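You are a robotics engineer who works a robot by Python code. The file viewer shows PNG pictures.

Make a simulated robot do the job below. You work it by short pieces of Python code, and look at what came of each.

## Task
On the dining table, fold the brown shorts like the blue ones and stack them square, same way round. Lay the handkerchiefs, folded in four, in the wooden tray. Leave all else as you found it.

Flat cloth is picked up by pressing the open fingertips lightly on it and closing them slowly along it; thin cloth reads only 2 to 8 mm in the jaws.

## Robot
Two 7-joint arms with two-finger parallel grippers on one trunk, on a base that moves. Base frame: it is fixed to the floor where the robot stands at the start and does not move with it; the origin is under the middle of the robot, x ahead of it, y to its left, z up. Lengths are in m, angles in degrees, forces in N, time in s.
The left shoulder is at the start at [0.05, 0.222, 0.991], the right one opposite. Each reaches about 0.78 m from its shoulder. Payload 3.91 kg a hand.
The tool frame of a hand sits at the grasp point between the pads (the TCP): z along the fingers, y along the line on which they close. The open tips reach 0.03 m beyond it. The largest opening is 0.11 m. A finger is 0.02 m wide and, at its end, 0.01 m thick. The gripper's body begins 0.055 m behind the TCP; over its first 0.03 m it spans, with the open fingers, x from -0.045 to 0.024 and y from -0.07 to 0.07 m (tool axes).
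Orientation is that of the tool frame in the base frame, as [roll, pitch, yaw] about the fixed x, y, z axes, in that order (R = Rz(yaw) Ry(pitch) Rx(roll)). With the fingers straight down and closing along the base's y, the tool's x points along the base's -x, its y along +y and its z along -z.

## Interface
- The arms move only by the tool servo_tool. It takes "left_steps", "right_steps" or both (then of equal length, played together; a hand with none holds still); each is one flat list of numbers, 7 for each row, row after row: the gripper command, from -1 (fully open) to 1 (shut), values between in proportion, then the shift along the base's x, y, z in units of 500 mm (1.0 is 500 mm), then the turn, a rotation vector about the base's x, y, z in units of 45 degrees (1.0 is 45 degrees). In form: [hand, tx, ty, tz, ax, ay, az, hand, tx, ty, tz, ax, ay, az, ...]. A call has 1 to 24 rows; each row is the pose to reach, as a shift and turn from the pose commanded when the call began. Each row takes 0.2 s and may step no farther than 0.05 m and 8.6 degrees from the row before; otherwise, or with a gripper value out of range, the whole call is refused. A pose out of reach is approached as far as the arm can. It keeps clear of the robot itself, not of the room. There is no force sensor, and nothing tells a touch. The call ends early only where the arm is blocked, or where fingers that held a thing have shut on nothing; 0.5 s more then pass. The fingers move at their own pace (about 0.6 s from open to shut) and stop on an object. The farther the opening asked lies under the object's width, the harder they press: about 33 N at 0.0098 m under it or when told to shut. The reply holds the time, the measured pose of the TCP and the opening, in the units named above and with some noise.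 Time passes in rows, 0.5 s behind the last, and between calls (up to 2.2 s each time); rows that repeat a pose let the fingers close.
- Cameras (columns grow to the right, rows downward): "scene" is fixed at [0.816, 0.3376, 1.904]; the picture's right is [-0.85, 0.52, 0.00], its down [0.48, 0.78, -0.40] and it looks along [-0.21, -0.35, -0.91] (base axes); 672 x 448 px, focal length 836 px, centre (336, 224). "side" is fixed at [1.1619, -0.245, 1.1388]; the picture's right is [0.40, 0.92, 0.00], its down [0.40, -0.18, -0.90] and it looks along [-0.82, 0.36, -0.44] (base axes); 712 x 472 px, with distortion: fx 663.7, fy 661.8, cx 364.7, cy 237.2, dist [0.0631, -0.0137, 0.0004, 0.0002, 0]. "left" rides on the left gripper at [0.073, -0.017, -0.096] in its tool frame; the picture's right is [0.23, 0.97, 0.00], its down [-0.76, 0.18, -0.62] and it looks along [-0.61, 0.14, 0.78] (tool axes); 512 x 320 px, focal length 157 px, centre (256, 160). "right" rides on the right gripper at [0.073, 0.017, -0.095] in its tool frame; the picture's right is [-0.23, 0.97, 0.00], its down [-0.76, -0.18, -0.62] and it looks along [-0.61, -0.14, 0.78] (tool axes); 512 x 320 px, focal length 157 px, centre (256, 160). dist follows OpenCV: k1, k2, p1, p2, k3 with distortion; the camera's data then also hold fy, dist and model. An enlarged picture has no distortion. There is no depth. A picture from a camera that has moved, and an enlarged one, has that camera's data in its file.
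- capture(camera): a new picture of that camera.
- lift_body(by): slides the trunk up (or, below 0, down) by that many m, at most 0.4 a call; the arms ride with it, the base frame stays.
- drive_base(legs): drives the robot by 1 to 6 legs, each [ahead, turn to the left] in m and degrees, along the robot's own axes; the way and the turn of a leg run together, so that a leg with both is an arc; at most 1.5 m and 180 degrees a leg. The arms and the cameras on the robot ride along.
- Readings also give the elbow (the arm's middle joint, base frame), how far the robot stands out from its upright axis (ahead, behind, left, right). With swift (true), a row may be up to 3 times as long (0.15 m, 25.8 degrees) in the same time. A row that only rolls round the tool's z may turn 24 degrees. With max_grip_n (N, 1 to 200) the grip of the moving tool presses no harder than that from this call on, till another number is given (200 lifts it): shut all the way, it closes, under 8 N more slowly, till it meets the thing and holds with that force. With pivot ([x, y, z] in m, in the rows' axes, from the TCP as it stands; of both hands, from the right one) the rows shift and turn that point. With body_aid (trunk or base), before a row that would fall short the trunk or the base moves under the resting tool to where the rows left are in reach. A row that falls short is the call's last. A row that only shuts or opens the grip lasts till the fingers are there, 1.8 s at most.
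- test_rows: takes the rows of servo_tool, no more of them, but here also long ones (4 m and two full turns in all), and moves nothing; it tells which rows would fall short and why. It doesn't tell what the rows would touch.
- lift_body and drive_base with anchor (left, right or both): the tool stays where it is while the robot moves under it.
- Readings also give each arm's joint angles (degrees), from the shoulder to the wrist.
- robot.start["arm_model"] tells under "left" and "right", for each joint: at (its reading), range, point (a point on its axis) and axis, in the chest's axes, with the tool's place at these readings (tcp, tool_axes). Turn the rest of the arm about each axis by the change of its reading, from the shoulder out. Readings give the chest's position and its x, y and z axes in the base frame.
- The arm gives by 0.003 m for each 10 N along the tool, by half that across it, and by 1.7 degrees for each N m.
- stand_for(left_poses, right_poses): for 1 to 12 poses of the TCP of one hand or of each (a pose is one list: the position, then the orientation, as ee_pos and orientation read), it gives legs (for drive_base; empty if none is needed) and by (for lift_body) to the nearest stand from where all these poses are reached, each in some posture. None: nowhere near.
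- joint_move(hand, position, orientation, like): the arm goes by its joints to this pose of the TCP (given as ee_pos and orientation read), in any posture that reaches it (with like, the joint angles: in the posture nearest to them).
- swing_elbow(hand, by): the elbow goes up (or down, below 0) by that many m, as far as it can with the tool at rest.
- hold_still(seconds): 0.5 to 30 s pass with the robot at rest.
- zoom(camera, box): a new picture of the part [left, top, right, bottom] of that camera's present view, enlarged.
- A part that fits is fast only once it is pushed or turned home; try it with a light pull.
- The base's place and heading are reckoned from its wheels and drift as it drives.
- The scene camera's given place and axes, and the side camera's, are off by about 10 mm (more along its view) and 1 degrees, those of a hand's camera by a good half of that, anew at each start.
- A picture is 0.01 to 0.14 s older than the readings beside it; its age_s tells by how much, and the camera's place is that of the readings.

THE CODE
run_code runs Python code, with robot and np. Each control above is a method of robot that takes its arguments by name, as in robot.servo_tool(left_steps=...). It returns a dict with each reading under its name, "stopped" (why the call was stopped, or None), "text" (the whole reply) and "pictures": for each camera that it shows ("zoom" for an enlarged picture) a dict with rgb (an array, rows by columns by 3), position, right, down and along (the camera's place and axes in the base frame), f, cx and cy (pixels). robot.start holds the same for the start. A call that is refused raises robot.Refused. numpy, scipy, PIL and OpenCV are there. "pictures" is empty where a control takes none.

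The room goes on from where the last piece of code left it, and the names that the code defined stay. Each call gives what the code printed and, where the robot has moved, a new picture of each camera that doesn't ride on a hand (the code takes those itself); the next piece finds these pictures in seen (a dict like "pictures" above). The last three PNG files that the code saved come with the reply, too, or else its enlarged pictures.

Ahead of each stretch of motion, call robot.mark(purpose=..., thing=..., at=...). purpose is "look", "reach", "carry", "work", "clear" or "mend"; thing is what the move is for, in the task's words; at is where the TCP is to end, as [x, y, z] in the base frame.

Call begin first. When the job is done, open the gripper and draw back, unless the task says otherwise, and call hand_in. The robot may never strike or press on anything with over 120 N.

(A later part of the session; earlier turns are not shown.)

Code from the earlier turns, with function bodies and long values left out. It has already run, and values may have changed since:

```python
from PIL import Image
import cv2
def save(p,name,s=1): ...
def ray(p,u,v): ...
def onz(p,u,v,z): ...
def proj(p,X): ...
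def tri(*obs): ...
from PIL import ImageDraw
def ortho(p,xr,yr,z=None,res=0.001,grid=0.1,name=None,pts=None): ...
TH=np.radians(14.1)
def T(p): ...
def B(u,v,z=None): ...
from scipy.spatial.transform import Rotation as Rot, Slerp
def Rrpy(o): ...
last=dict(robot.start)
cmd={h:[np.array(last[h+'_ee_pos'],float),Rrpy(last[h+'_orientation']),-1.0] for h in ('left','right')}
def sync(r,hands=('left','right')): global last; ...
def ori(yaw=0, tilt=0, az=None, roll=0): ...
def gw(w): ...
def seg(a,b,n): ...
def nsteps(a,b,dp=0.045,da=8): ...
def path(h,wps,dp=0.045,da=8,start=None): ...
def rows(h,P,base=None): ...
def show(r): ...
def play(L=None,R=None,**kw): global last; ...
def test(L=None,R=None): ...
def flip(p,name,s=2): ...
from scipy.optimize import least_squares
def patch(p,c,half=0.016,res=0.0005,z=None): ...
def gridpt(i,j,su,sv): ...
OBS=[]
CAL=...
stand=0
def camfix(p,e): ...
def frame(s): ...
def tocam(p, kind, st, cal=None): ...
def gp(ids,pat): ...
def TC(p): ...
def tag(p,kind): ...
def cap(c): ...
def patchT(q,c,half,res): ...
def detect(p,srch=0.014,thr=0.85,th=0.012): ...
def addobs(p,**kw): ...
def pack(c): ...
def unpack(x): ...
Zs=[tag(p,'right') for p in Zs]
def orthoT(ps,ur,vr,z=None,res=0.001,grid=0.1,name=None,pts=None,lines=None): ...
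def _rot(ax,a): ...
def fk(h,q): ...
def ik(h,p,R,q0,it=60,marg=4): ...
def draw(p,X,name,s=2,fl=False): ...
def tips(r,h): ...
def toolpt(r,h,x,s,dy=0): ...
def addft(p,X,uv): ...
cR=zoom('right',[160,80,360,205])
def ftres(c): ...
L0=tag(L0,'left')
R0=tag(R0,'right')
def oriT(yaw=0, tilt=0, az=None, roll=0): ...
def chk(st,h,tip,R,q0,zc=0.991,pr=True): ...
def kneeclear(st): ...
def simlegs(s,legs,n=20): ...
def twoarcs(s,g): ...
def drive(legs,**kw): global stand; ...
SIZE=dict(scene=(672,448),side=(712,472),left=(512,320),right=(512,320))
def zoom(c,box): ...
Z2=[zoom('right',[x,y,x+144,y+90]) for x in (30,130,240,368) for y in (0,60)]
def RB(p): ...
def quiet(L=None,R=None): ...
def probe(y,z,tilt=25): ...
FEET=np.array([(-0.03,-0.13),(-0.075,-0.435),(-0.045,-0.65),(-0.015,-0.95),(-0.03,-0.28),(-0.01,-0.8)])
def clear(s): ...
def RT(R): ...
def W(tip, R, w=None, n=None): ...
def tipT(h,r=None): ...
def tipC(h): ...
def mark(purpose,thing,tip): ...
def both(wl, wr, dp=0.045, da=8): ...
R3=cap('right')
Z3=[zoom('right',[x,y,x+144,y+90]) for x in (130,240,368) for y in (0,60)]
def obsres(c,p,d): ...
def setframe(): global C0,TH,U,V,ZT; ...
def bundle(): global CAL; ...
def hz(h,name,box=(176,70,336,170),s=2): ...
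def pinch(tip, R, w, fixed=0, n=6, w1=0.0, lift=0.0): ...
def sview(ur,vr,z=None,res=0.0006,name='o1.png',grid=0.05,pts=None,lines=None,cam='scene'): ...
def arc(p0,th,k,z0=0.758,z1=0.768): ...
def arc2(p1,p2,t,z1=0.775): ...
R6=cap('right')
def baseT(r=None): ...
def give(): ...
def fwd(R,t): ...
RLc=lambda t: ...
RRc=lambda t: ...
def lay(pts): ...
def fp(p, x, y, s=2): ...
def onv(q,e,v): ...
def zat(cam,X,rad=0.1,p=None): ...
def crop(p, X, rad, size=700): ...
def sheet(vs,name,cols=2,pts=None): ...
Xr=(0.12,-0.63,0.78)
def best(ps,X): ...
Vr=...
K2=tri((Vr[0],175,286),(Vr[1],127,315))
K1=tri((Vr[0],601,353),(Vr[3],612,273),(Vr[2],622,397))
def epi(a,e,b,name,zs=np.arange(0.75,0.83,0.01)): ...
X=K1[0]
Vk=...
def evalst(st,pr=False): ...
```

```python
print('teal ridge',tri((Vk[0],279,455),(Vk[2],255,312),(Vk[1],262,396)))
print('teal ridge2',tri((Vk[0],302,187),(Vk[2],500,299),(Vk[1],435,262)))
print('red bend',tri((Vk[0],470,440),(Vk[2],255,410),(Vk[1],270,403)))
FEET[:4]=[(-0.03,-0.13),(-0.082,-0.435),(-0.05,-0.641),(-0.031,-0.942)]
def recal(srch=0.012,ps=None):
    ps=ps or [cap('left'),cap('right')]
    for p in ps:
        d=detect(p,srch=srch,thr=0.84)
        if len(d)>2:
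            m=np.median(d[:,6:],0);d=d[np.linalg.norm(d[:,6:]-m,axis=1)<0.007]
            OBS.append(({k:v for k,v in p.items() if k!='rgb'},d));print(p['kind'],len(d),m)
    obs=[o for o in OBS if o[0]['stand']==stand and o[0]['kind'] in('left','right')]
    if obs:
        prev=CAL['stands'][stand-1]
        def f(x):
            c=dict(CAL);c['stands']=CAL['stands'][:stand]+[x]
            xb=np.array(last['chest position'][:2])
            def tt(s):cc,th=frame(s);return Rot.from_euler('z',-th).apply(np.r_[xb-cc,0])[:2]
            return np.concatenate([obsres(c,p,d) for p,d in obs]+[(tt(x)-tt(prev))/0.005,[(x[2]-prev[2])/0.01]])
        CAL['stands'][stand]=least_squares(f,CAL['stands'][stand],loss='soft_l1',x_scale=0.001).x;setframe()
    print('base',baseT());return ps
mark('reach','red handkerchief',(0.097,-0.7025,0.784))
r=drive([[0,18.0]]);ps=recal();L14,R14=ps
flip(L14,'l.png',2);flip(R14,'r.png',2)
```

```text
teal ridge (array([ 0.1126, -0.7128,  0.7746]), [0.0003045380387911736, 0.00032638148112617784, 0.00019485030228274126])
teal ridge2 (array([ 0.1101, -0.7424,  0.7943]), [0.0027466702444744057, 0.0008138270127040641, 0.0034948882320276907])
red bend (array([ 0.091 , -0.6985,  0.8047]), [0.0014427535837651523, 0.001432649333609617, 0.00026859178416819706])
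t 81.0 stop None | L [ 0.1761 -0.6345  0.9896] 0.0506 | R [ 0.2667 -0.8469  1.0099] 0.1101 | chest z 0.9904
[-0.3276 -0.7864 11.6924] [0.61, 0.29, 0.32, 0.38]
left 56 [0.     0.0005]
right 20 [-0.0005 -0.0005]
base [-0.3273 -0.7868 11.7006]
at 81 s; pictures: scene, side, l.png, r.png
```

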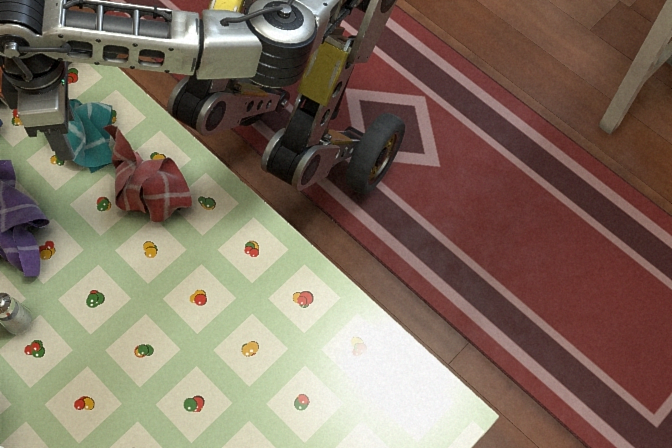

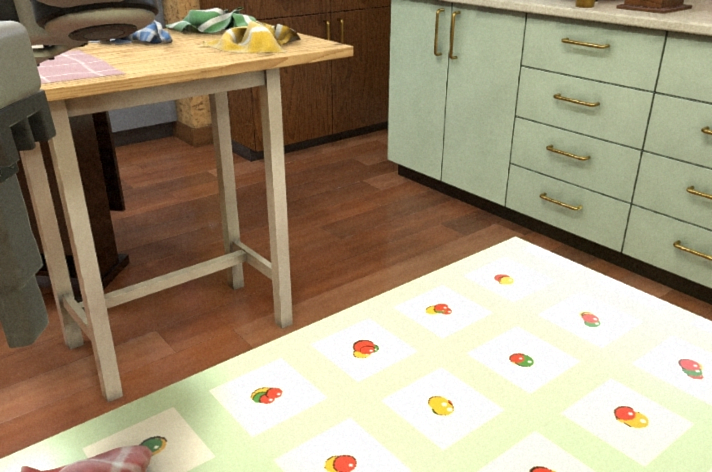

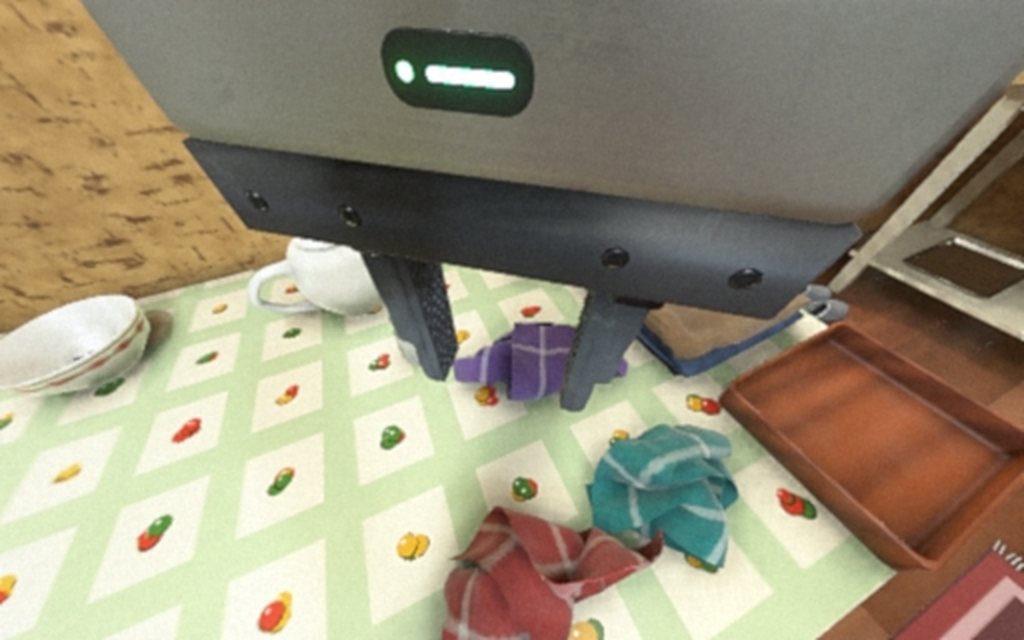

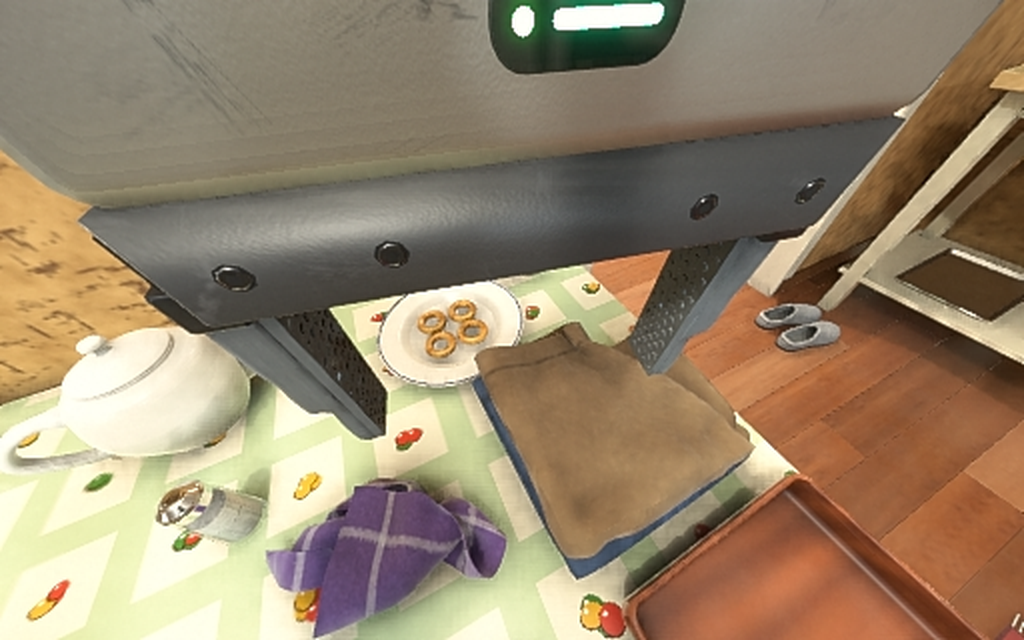

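```python
Xp=(0.33,-0.715,0.775);Xt=(0.14,-0.765,0.78)
Zp14=zat('right',Xp,0.11);Zt14=zat('left',Xt,0.09);Zs14=zat('right',(0.32,-0.95,0.785),0.12)
flip(Zs14,'a.png',2.5)
RK=oriT(-90,-28);f=RK.apply([0,0,1]);tk=np.array([0.096,-0.7015,0.784])
L,R=both([W((0.10,-0.44,0.93),oriT(-90,40),0.04)],[W(tk-0.05*f,RK,0.032)])
txt=quiet(L,R);print(txt,len(L))
if 'every row' in txt:
    r=play(L,R)
    R15=cap('right');flip(cap('left'),'l.png',2)
    def fing(h,tip=None,R=None,w=None):
        R=Rot.from_euler('z',-TH)*Rrpy(last[h+'_orientation']) if R is None else R
        tip=tipT(h) if tip is None else tip;w=last[h+'_width'] if w is None else w
        return np.array([tip+R.apply([x,s*w/2,0]) for s in(-1,1) for x in(-.01,.01)])
    sheet([crop(zat('right',K1[0],0.06),K1[0],0.06),crop(zat('scene',K1[0],0.06),K1[0],0.06)],'b.png',pts=np.r_[[K1[0]],fing('right',tk)])
```

```text
every row is in reach 11
t 83.7 stop None | L [ 0.0998 -0.4212  0.9536] 0.0414 | R [ 0.0958 -0.7391  0.8545] 0.032 | chest z 0.9897
at 84 s; pictures: scene, side, a.png, l.png, b.png
```

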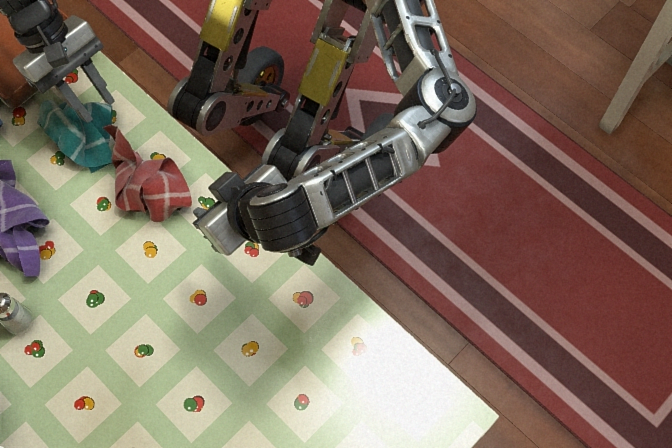

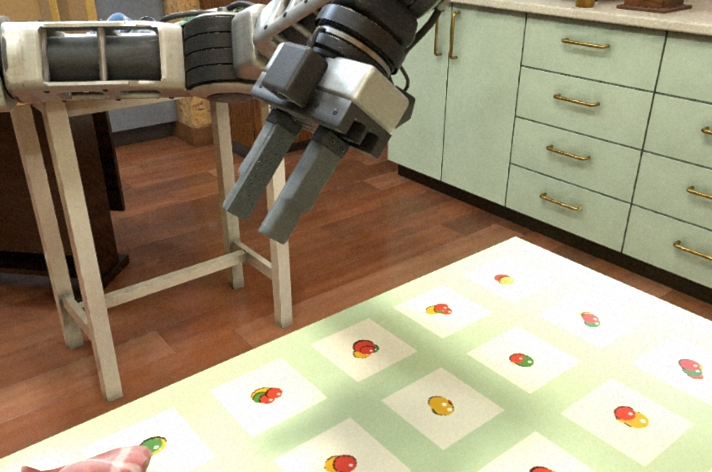

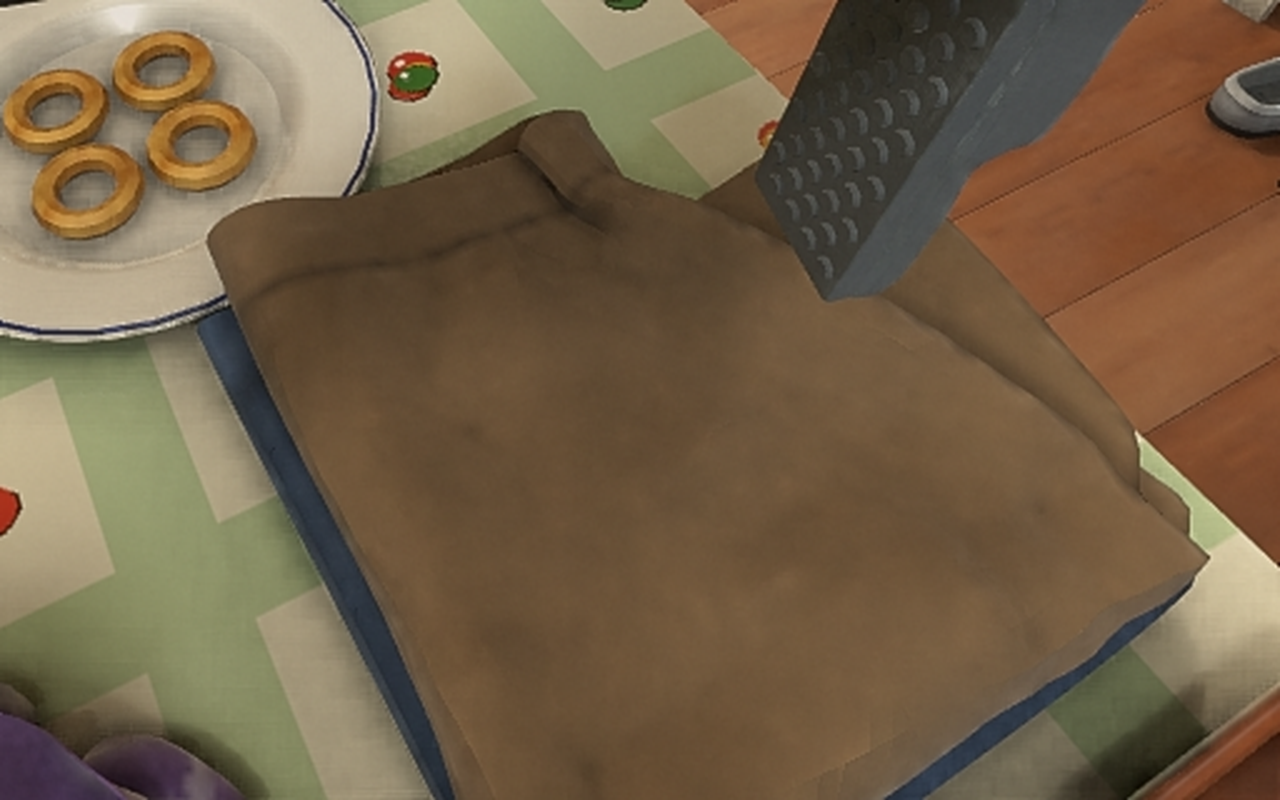

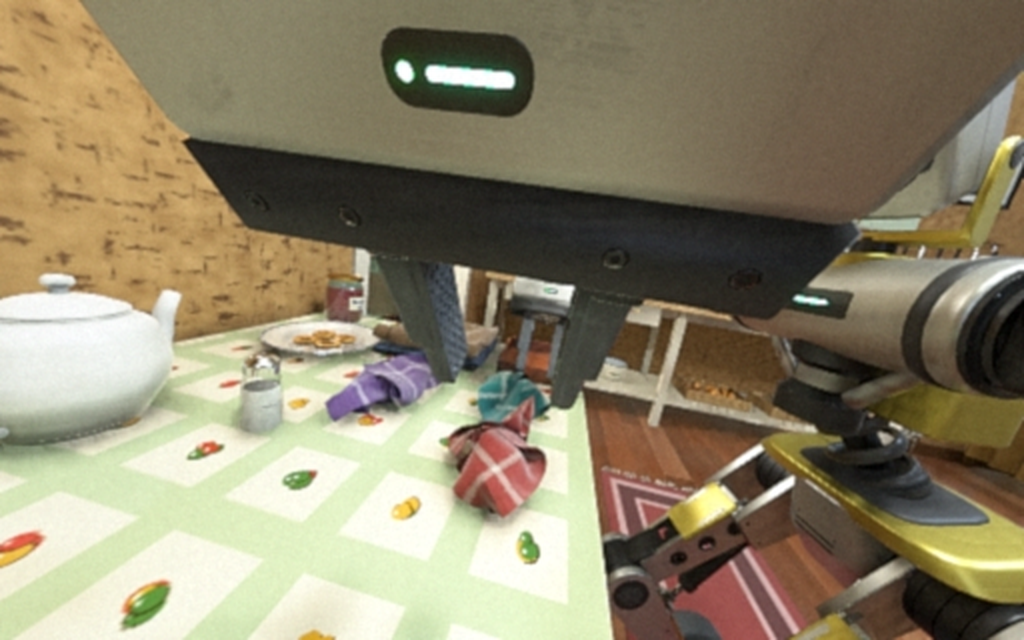

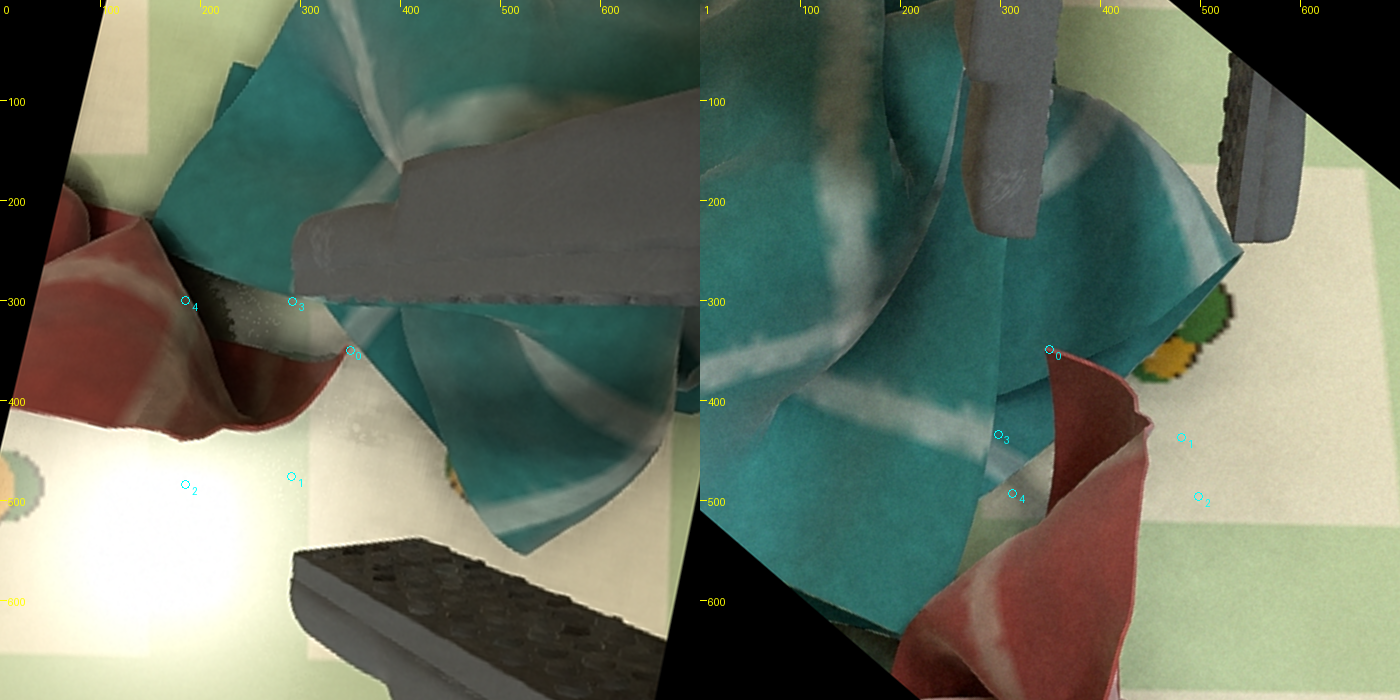

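```python
tk=np.array([0.096,-0.7025,0.785])
R=path('right',[W(tk,RK,0.032,3),W(tk,RK,0.032,1),W(tk,RK,0.016,1),W(tk,RK,0,1),W(tk,RK,0,1),W(tk+[0,0.015,0.05],RK,0,3)])
r=play(R=R)
hz('right','r.png',(156,30,356,155));sheet([crop(zat('scene',Xr,0.12),Xr,0.13),crop(zat('left',Xr,0.12),Xr,0.13)],'a.png')
```

```text
t 86.6 stop None | L [ 0.0998 -0.4207  0.9531] 0.0414 | R [ 0.0963 -0.7012  0.8616] 0.0018 | chest z 0.9906
at 87 s; pictures: scene, side, r.png, a.png
```

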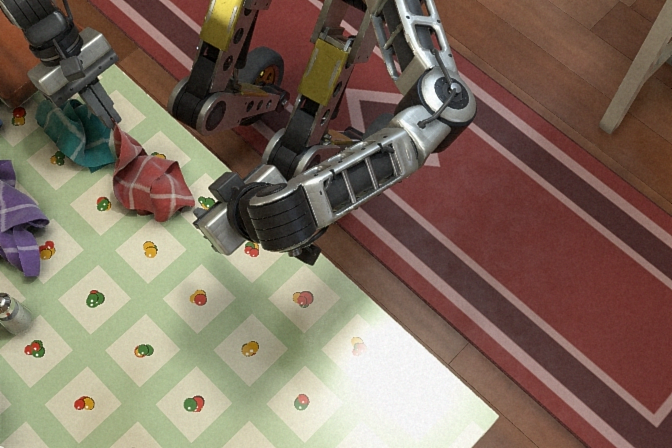

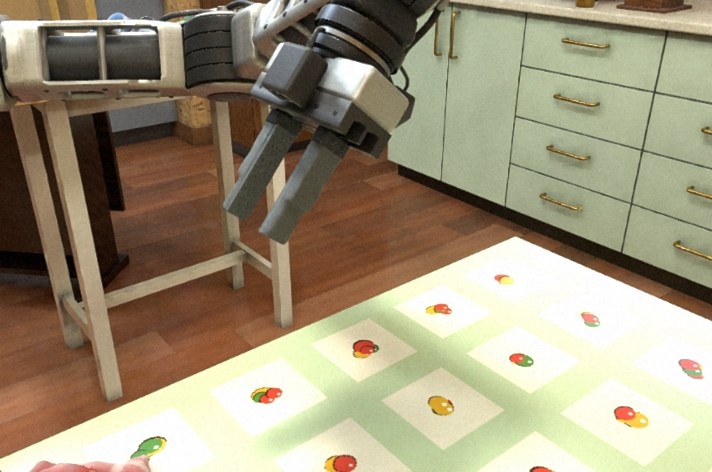

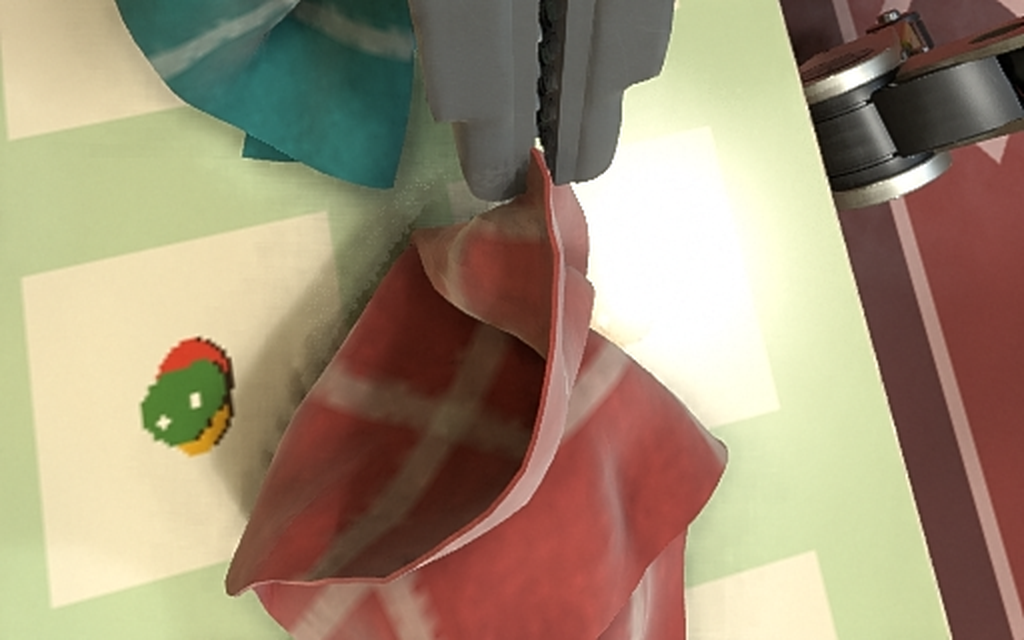

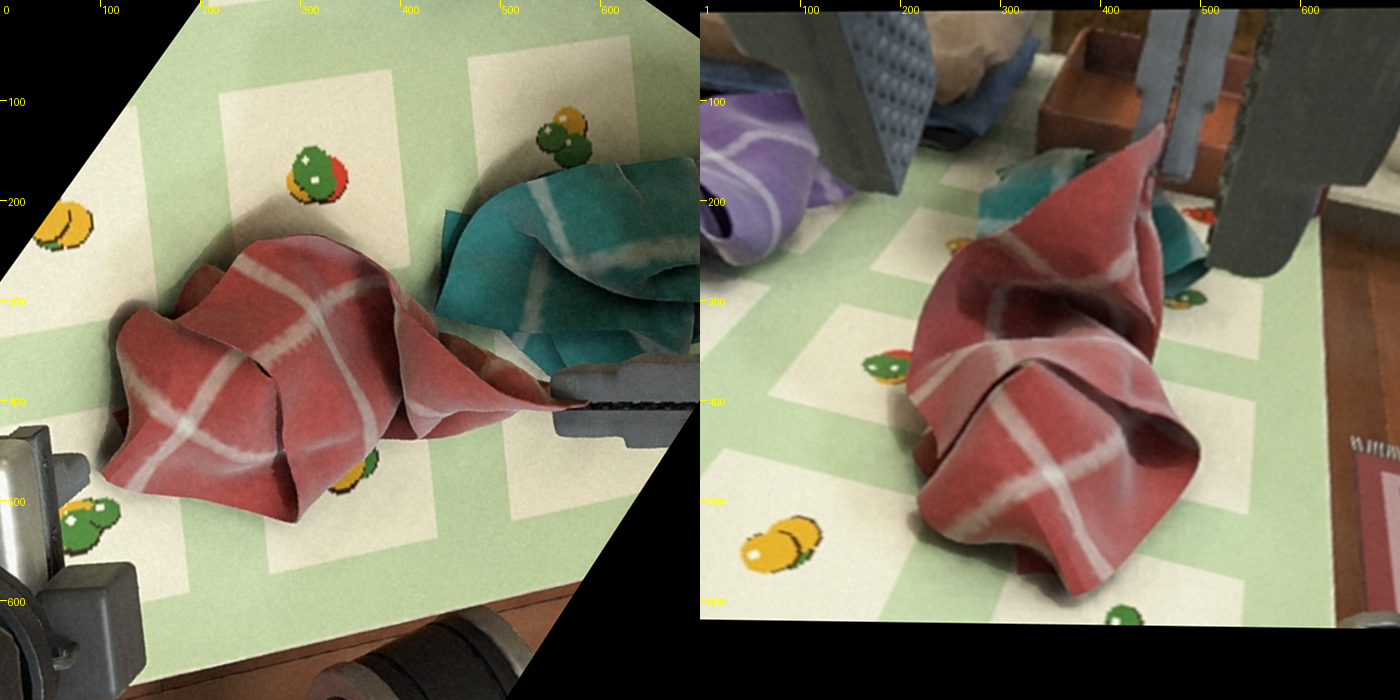

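```python
mark('work','red handkerchief',(0.11,-0.58,1.15))
L,R=both([W((0.10,-0.42,0.925),oriT(-90,52),0.04),W((0.09,-0.40,0.91),oriT(-90,70),0.04)],[W((0.10,-0.62,0.97),fwd(oriT(-90,-22),10),0),W((0.11,-0.58,1.15),fwd(oriT(-90,-20),25),0)],dp=0.035)
txt=quiet(L,R);print(txt,len(L))
if 'every row' in txt:
    r=play(L,R)
    Xh=(0.11,-0.58,0.96)
    Vh=[crop(zat('left',Xh,0.2),Xh,0.22),crop(cap('side'),Xh,0.22),crop(zat('scene',Xh,0.15),Xh,0.15),crop(zat('right',Xh,0.15),Xh,0.15)];sheet(Vh,'a.png')
```

```text
every row is in reach 11
t 89.4 stop None | L [ 0.0897 -0.3717  0.9202] 0.0414 | R [ 0.0978 -0.5898  1.1758] 0.0018 | chest z 0.9913
at 90 s; pictures: scene, side, a.png
```

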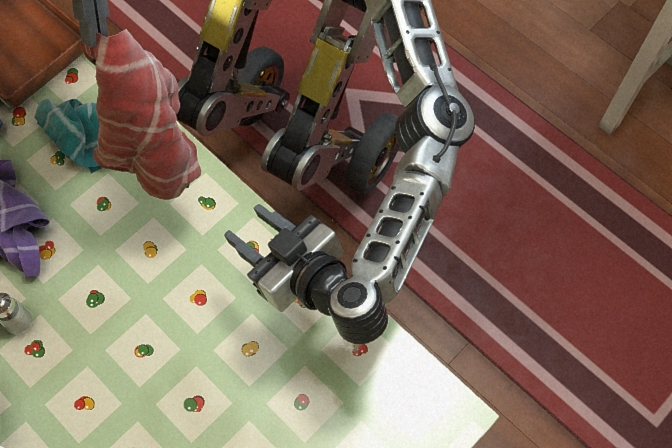

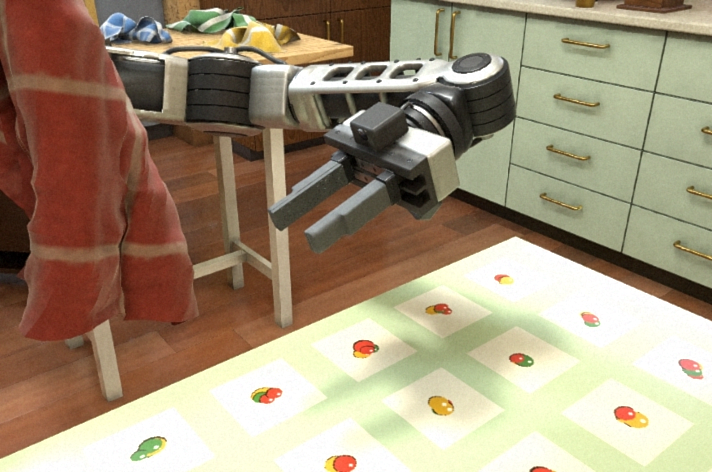

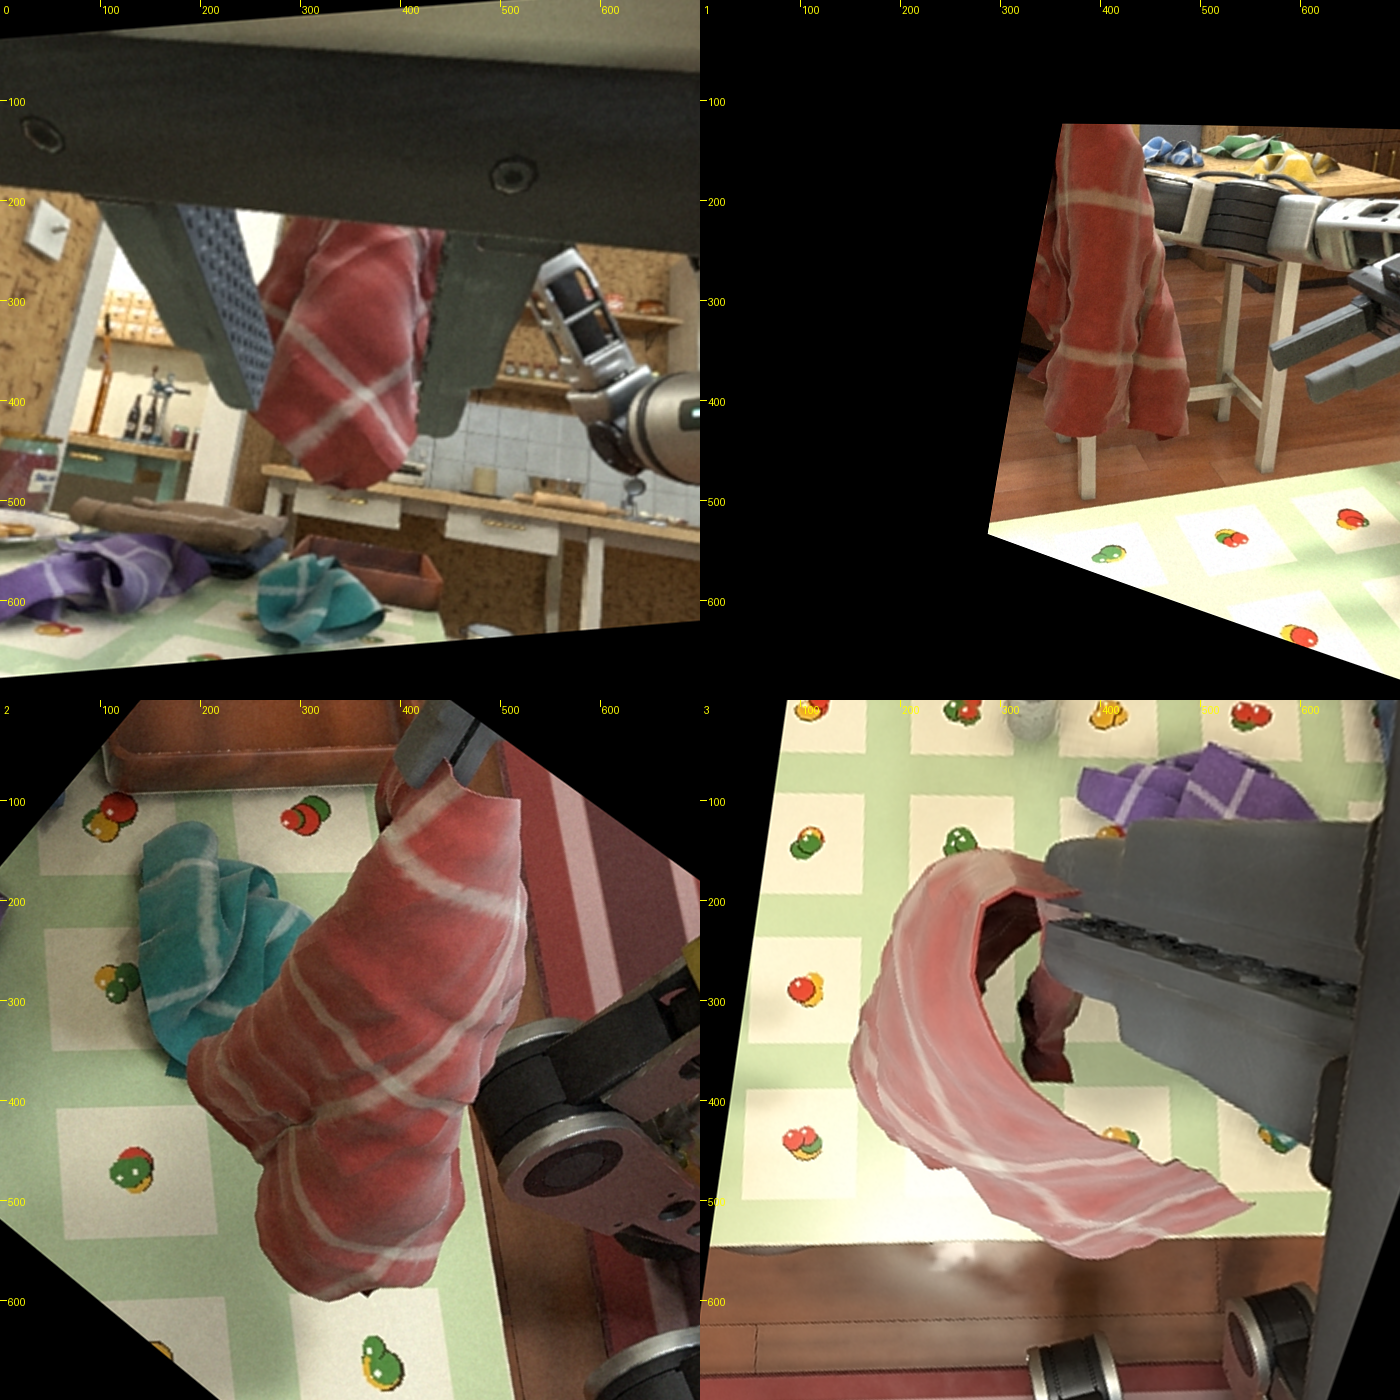

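```python
Xh=(0.08,-0.59,0.98)
Vh2=[crop(zat('left',Xh,0.14),Xh,0.16),crop(zoom('side',[0,0,300,360]),Xh,0.16),crop(zat('scene',Xh,0.15),Xh,0.16),crop(zat('right',Xh,0.15),Xh,0.16)];sheet(Vh2,'a.png')
o,d=ray(Vh[3],553,505);g=tipT('right')
for t in np.arange(0.2,0.4,0.03):X=o+t*d;print(X,np.linalg.norm(X-g).round(3))
print(last['right_joint angles'],last['left_joint angles'])
```

```text
[ 0.053  -0.6238  1.0907] 0.093
[ 0.051  -0.6328  1.0621] 0.119
[ 0.0489 -0.6419  1.0336] 0.146
[ 0.0469 -0.6509  1.0051] 0.174
[ 0.0448 -0.66    0.9766] 0.202
[ 0.0428 -0.669   0.948 ] 0.231
[ 0.0407 -0.6781  0.9195] 0.26
[141.5, -6.4, -98.6, 49.9, -57.0, 84.2, -23.0] [74.9, 50.3, -57.0, 47.4, 140.1, -110.9, -88.0]
at 92 s; pictures: a.png
```

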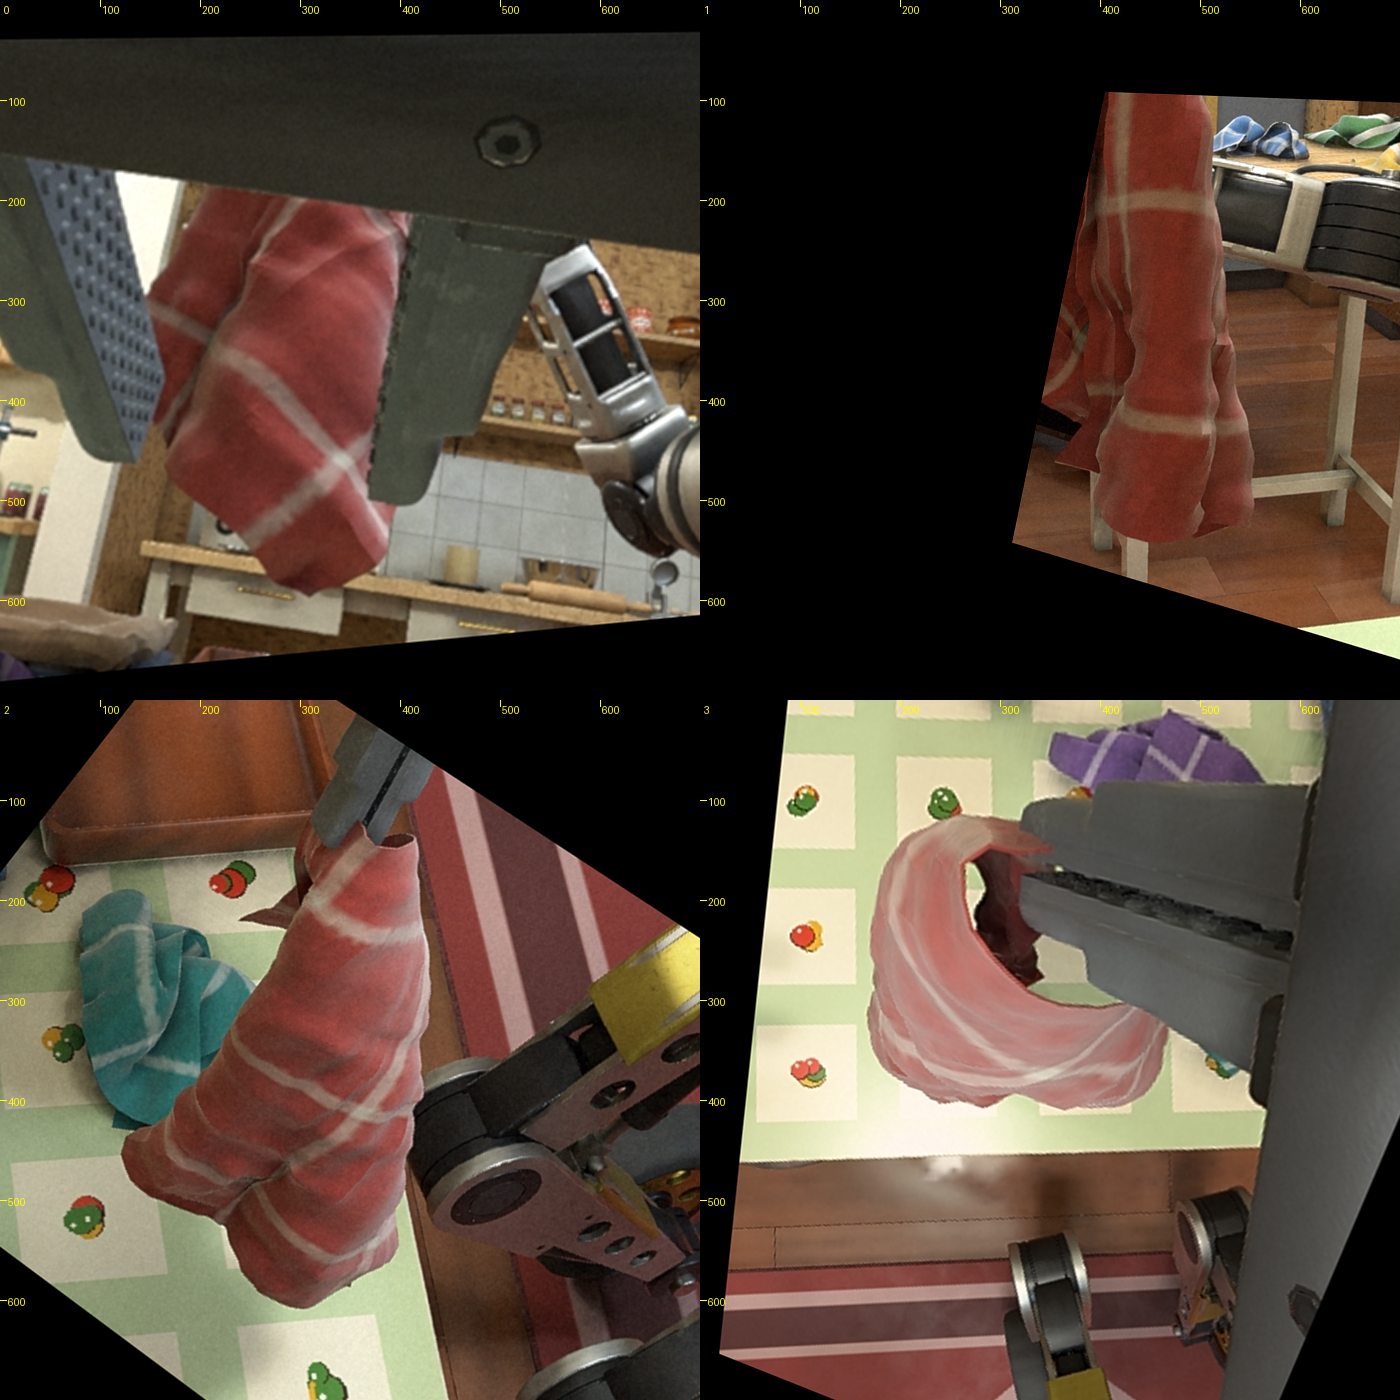

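```python
def hview(Xh,rad=0.16,name='a.png',pts=None):
    vs=[crop(zat('left',Xh,rad),Xh,rad),crop(zat('side',Xh,rad),Xh,rad),crop(zat('scene',Xh,rad),Xh,rad),crop(zat('right',Xh,rad),Xh,rad)];sheet(vs,name,pts=pts);return vs
Vh3=hview(Xh);print(robot.capture(camera='scene')['text'])
```

```text
taken
at 94 s; pictures: a.png
```

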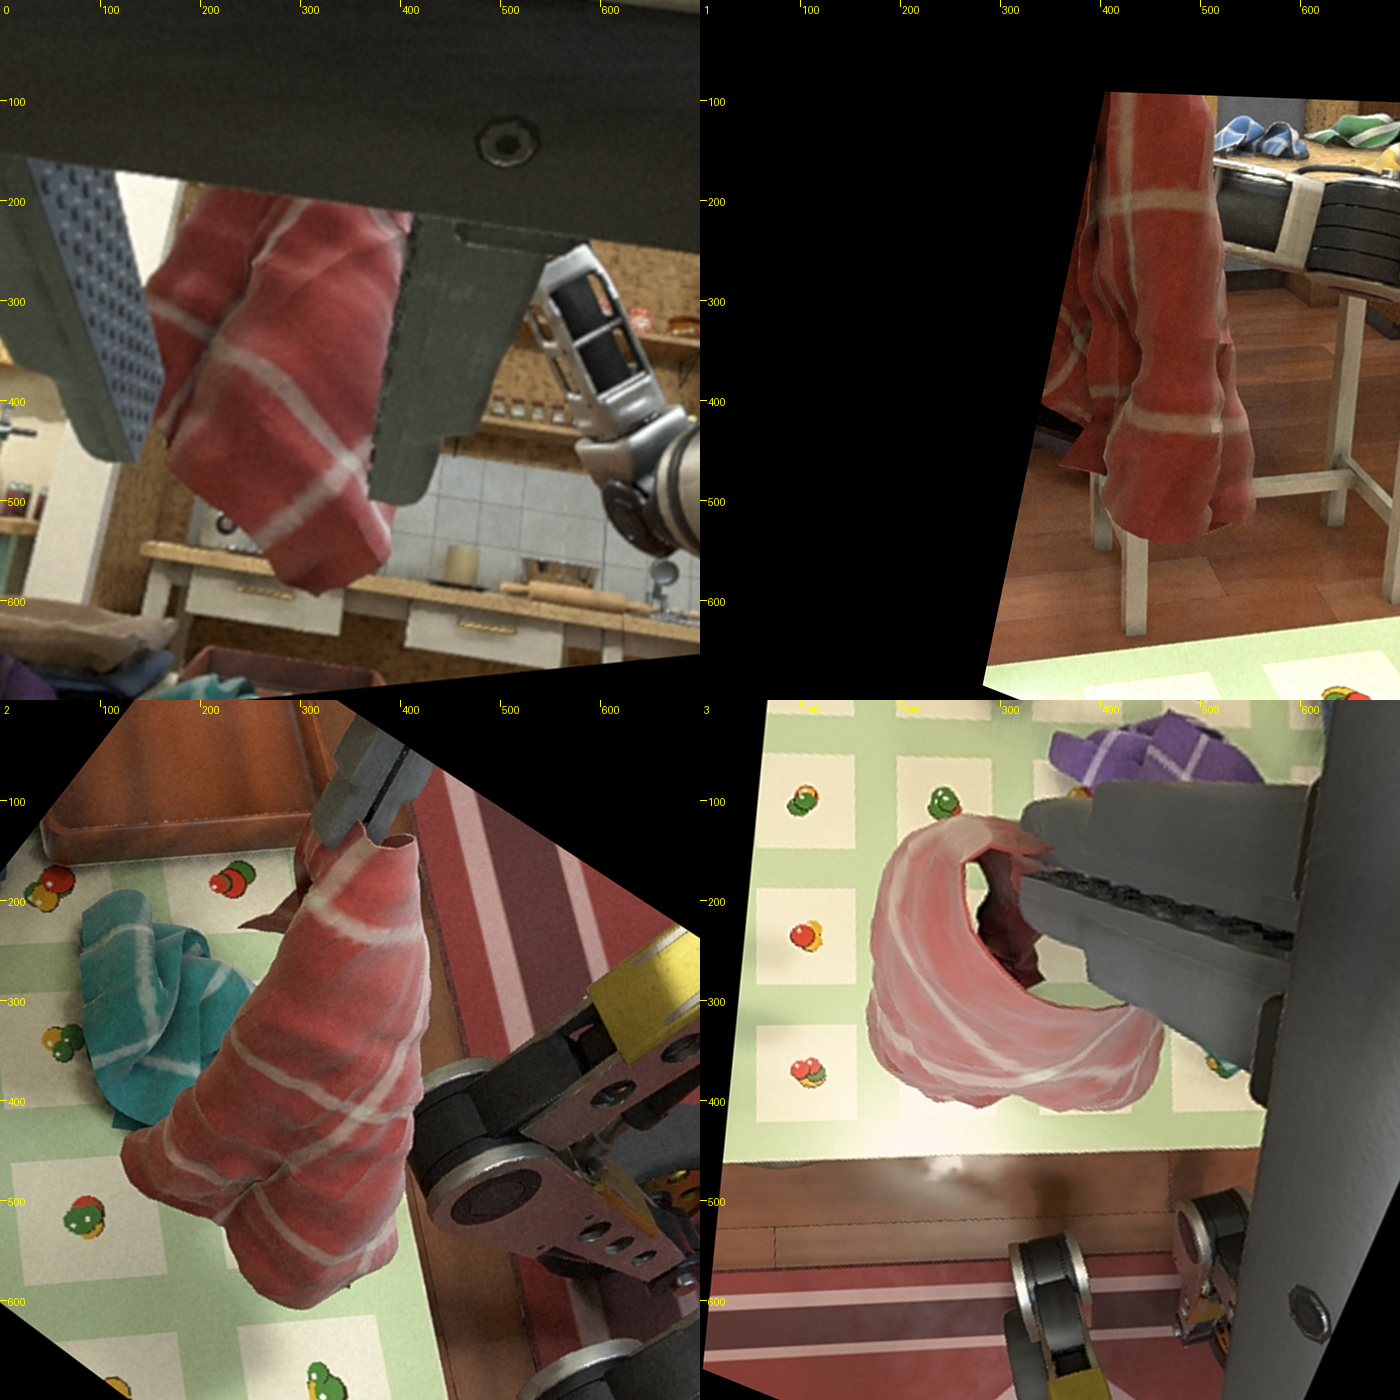

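```python
print(tri((Vh3[2],238,228),(Vh3[1],358,466)),tri((Vh3[2],238,228),(Vh3[1],343,405)),tri((Vh3[3],345,282),(Vh3[1],358,466)))
print('bottom',tri((Vh3[0],316,596),(Vh3[1],512,533)),tri((Vh3[0],316,596),(Vh3[2],305,608)))
print(tipT('right'))
save(zoom('side',[0,100,300,360]),'a.png',1.8);save(zoom('scene',[50,10,230,210]),'b.png',2)
```

```text
(array([ 0.1403, -0.6231,  0.9801]), [0.034510432611745426, 0.03451043261174542]) (array([ 0.1375, -0.621 ,  0.9975]), [0.024706763302381488, 0.024706763302381713]) (array([ 0.117 , -0.5923,  0.9398]), [0.0008819748195014912, 0.0008819748195013562])
bottom (array([ 0.078 , -0.5091,  0.875 ]), [0.0019372923627809398, 0.0019372923627810075]) (array([ 0.0878, -0.5156,  0.8738]), [0.010991193420902658, 0.010991193420902663])
[ 0.1097 -0.5795  1.1503]
at 94 s; pictures: a.png, b.png
```

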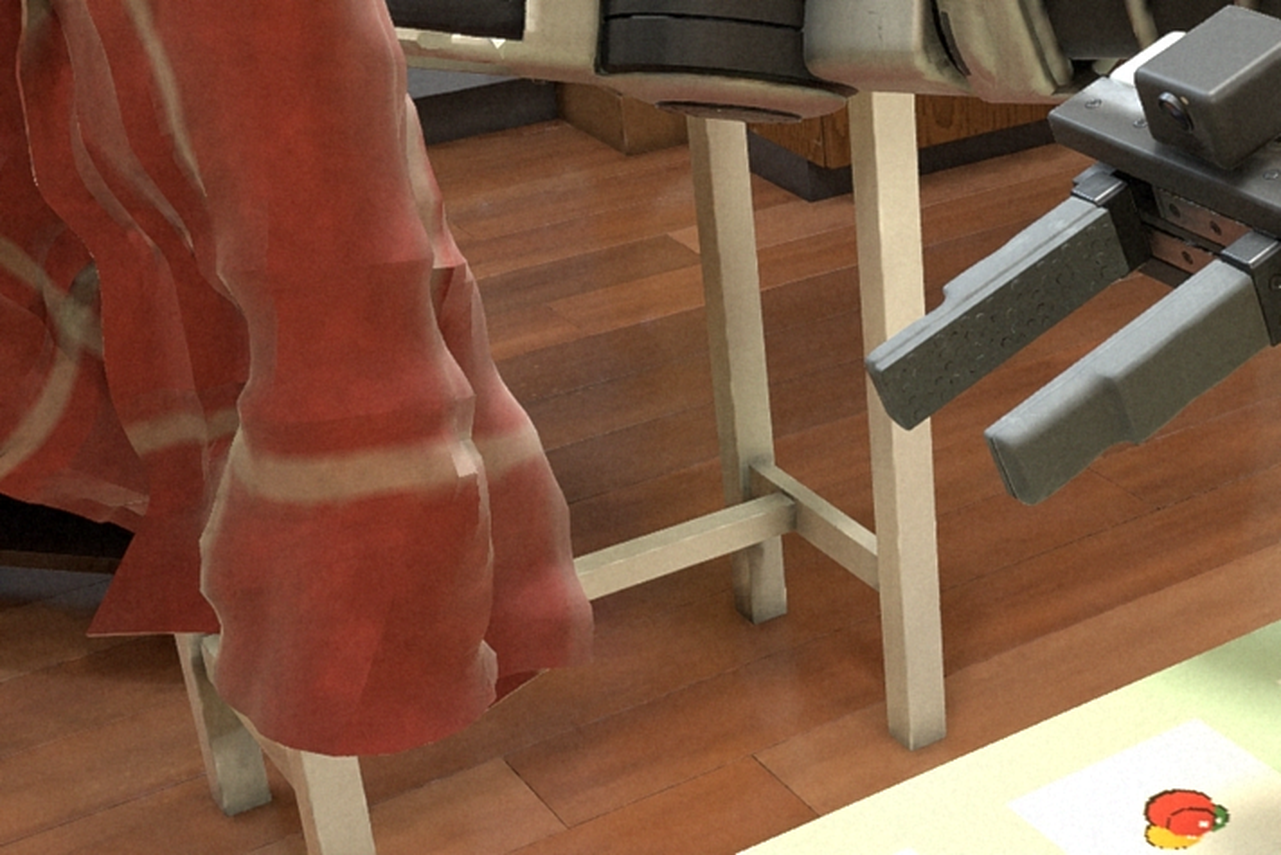

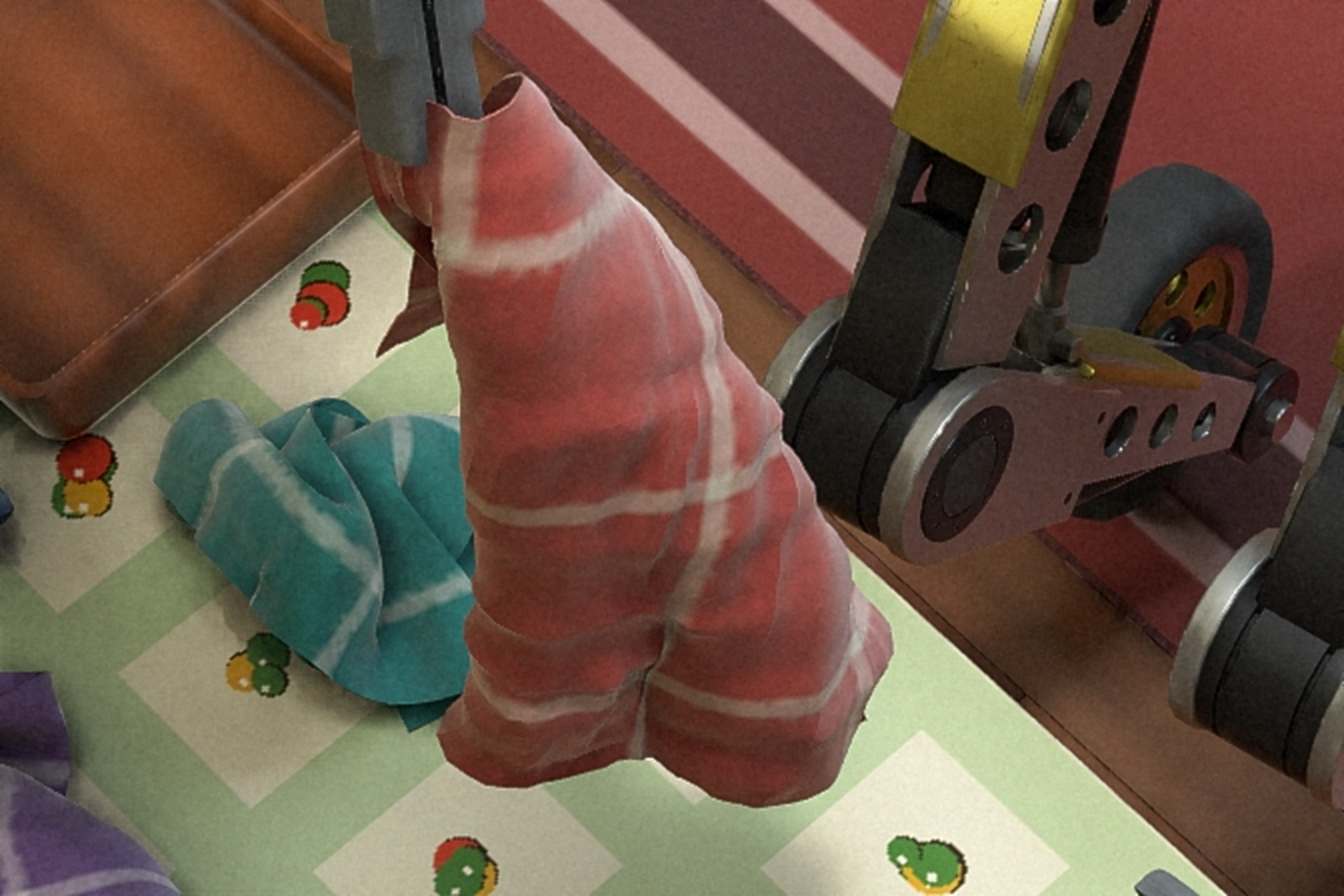

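```python
def curR(h): return Rot.from_euler('z',-TH)*cmd[h][1]
def tiltR(yaw,tilt,az): return ori(yaw,tilt,az)
n=19;R=[];a0=cmd['right']
f0=curR('right').apply([0,0,1]);print(f0,np.degrees(np.arccos(-f0[2])),np.degrees(np.arctan2(f0[1],f0[0])))
wr=[W((0.115,-0.60,1.15),oriT(-165,29,36),0),W((0.12,-0.62,1.15),oriT(-240,26,32),0)]
wl=[W((0.07,-0.405,0.93),oriT(-75,68),0.04),W((0.04,-0.42,0.95),oriT(-60,68),0.04)]
L,R=both(wl,wr,da=8.3)
txt=quiet(L,R);print(txt,len(L))
if 'every row' in txt:
    r=play(L,R);print(r['right_joint angles'],r['left_joint angles'])
    robot.hold_still(seconds=1.0)
    Xh=(0.10,-0.58,0.98);Vh4=hview(Xh)
```

```text
[ 0.3971  0.342  -0.8517] 31.608330582255988 40.735917402843
every row is in reach 19
t 98.3 stop None | L [ 0.0258 -0.396   0.9617] 0.0414 | R [ 0.1086 -0.6263  1.1764] 0.0018 | chest z 0.9905
[150.2, -8.5, -120.2, 47.3, -35.4, 85.7, 120.5] [60.7, 85.6, -50.8, 98.6, 149.7, -66.8, -67.4]
at 100 s; pictures: scene, side, a.png
```

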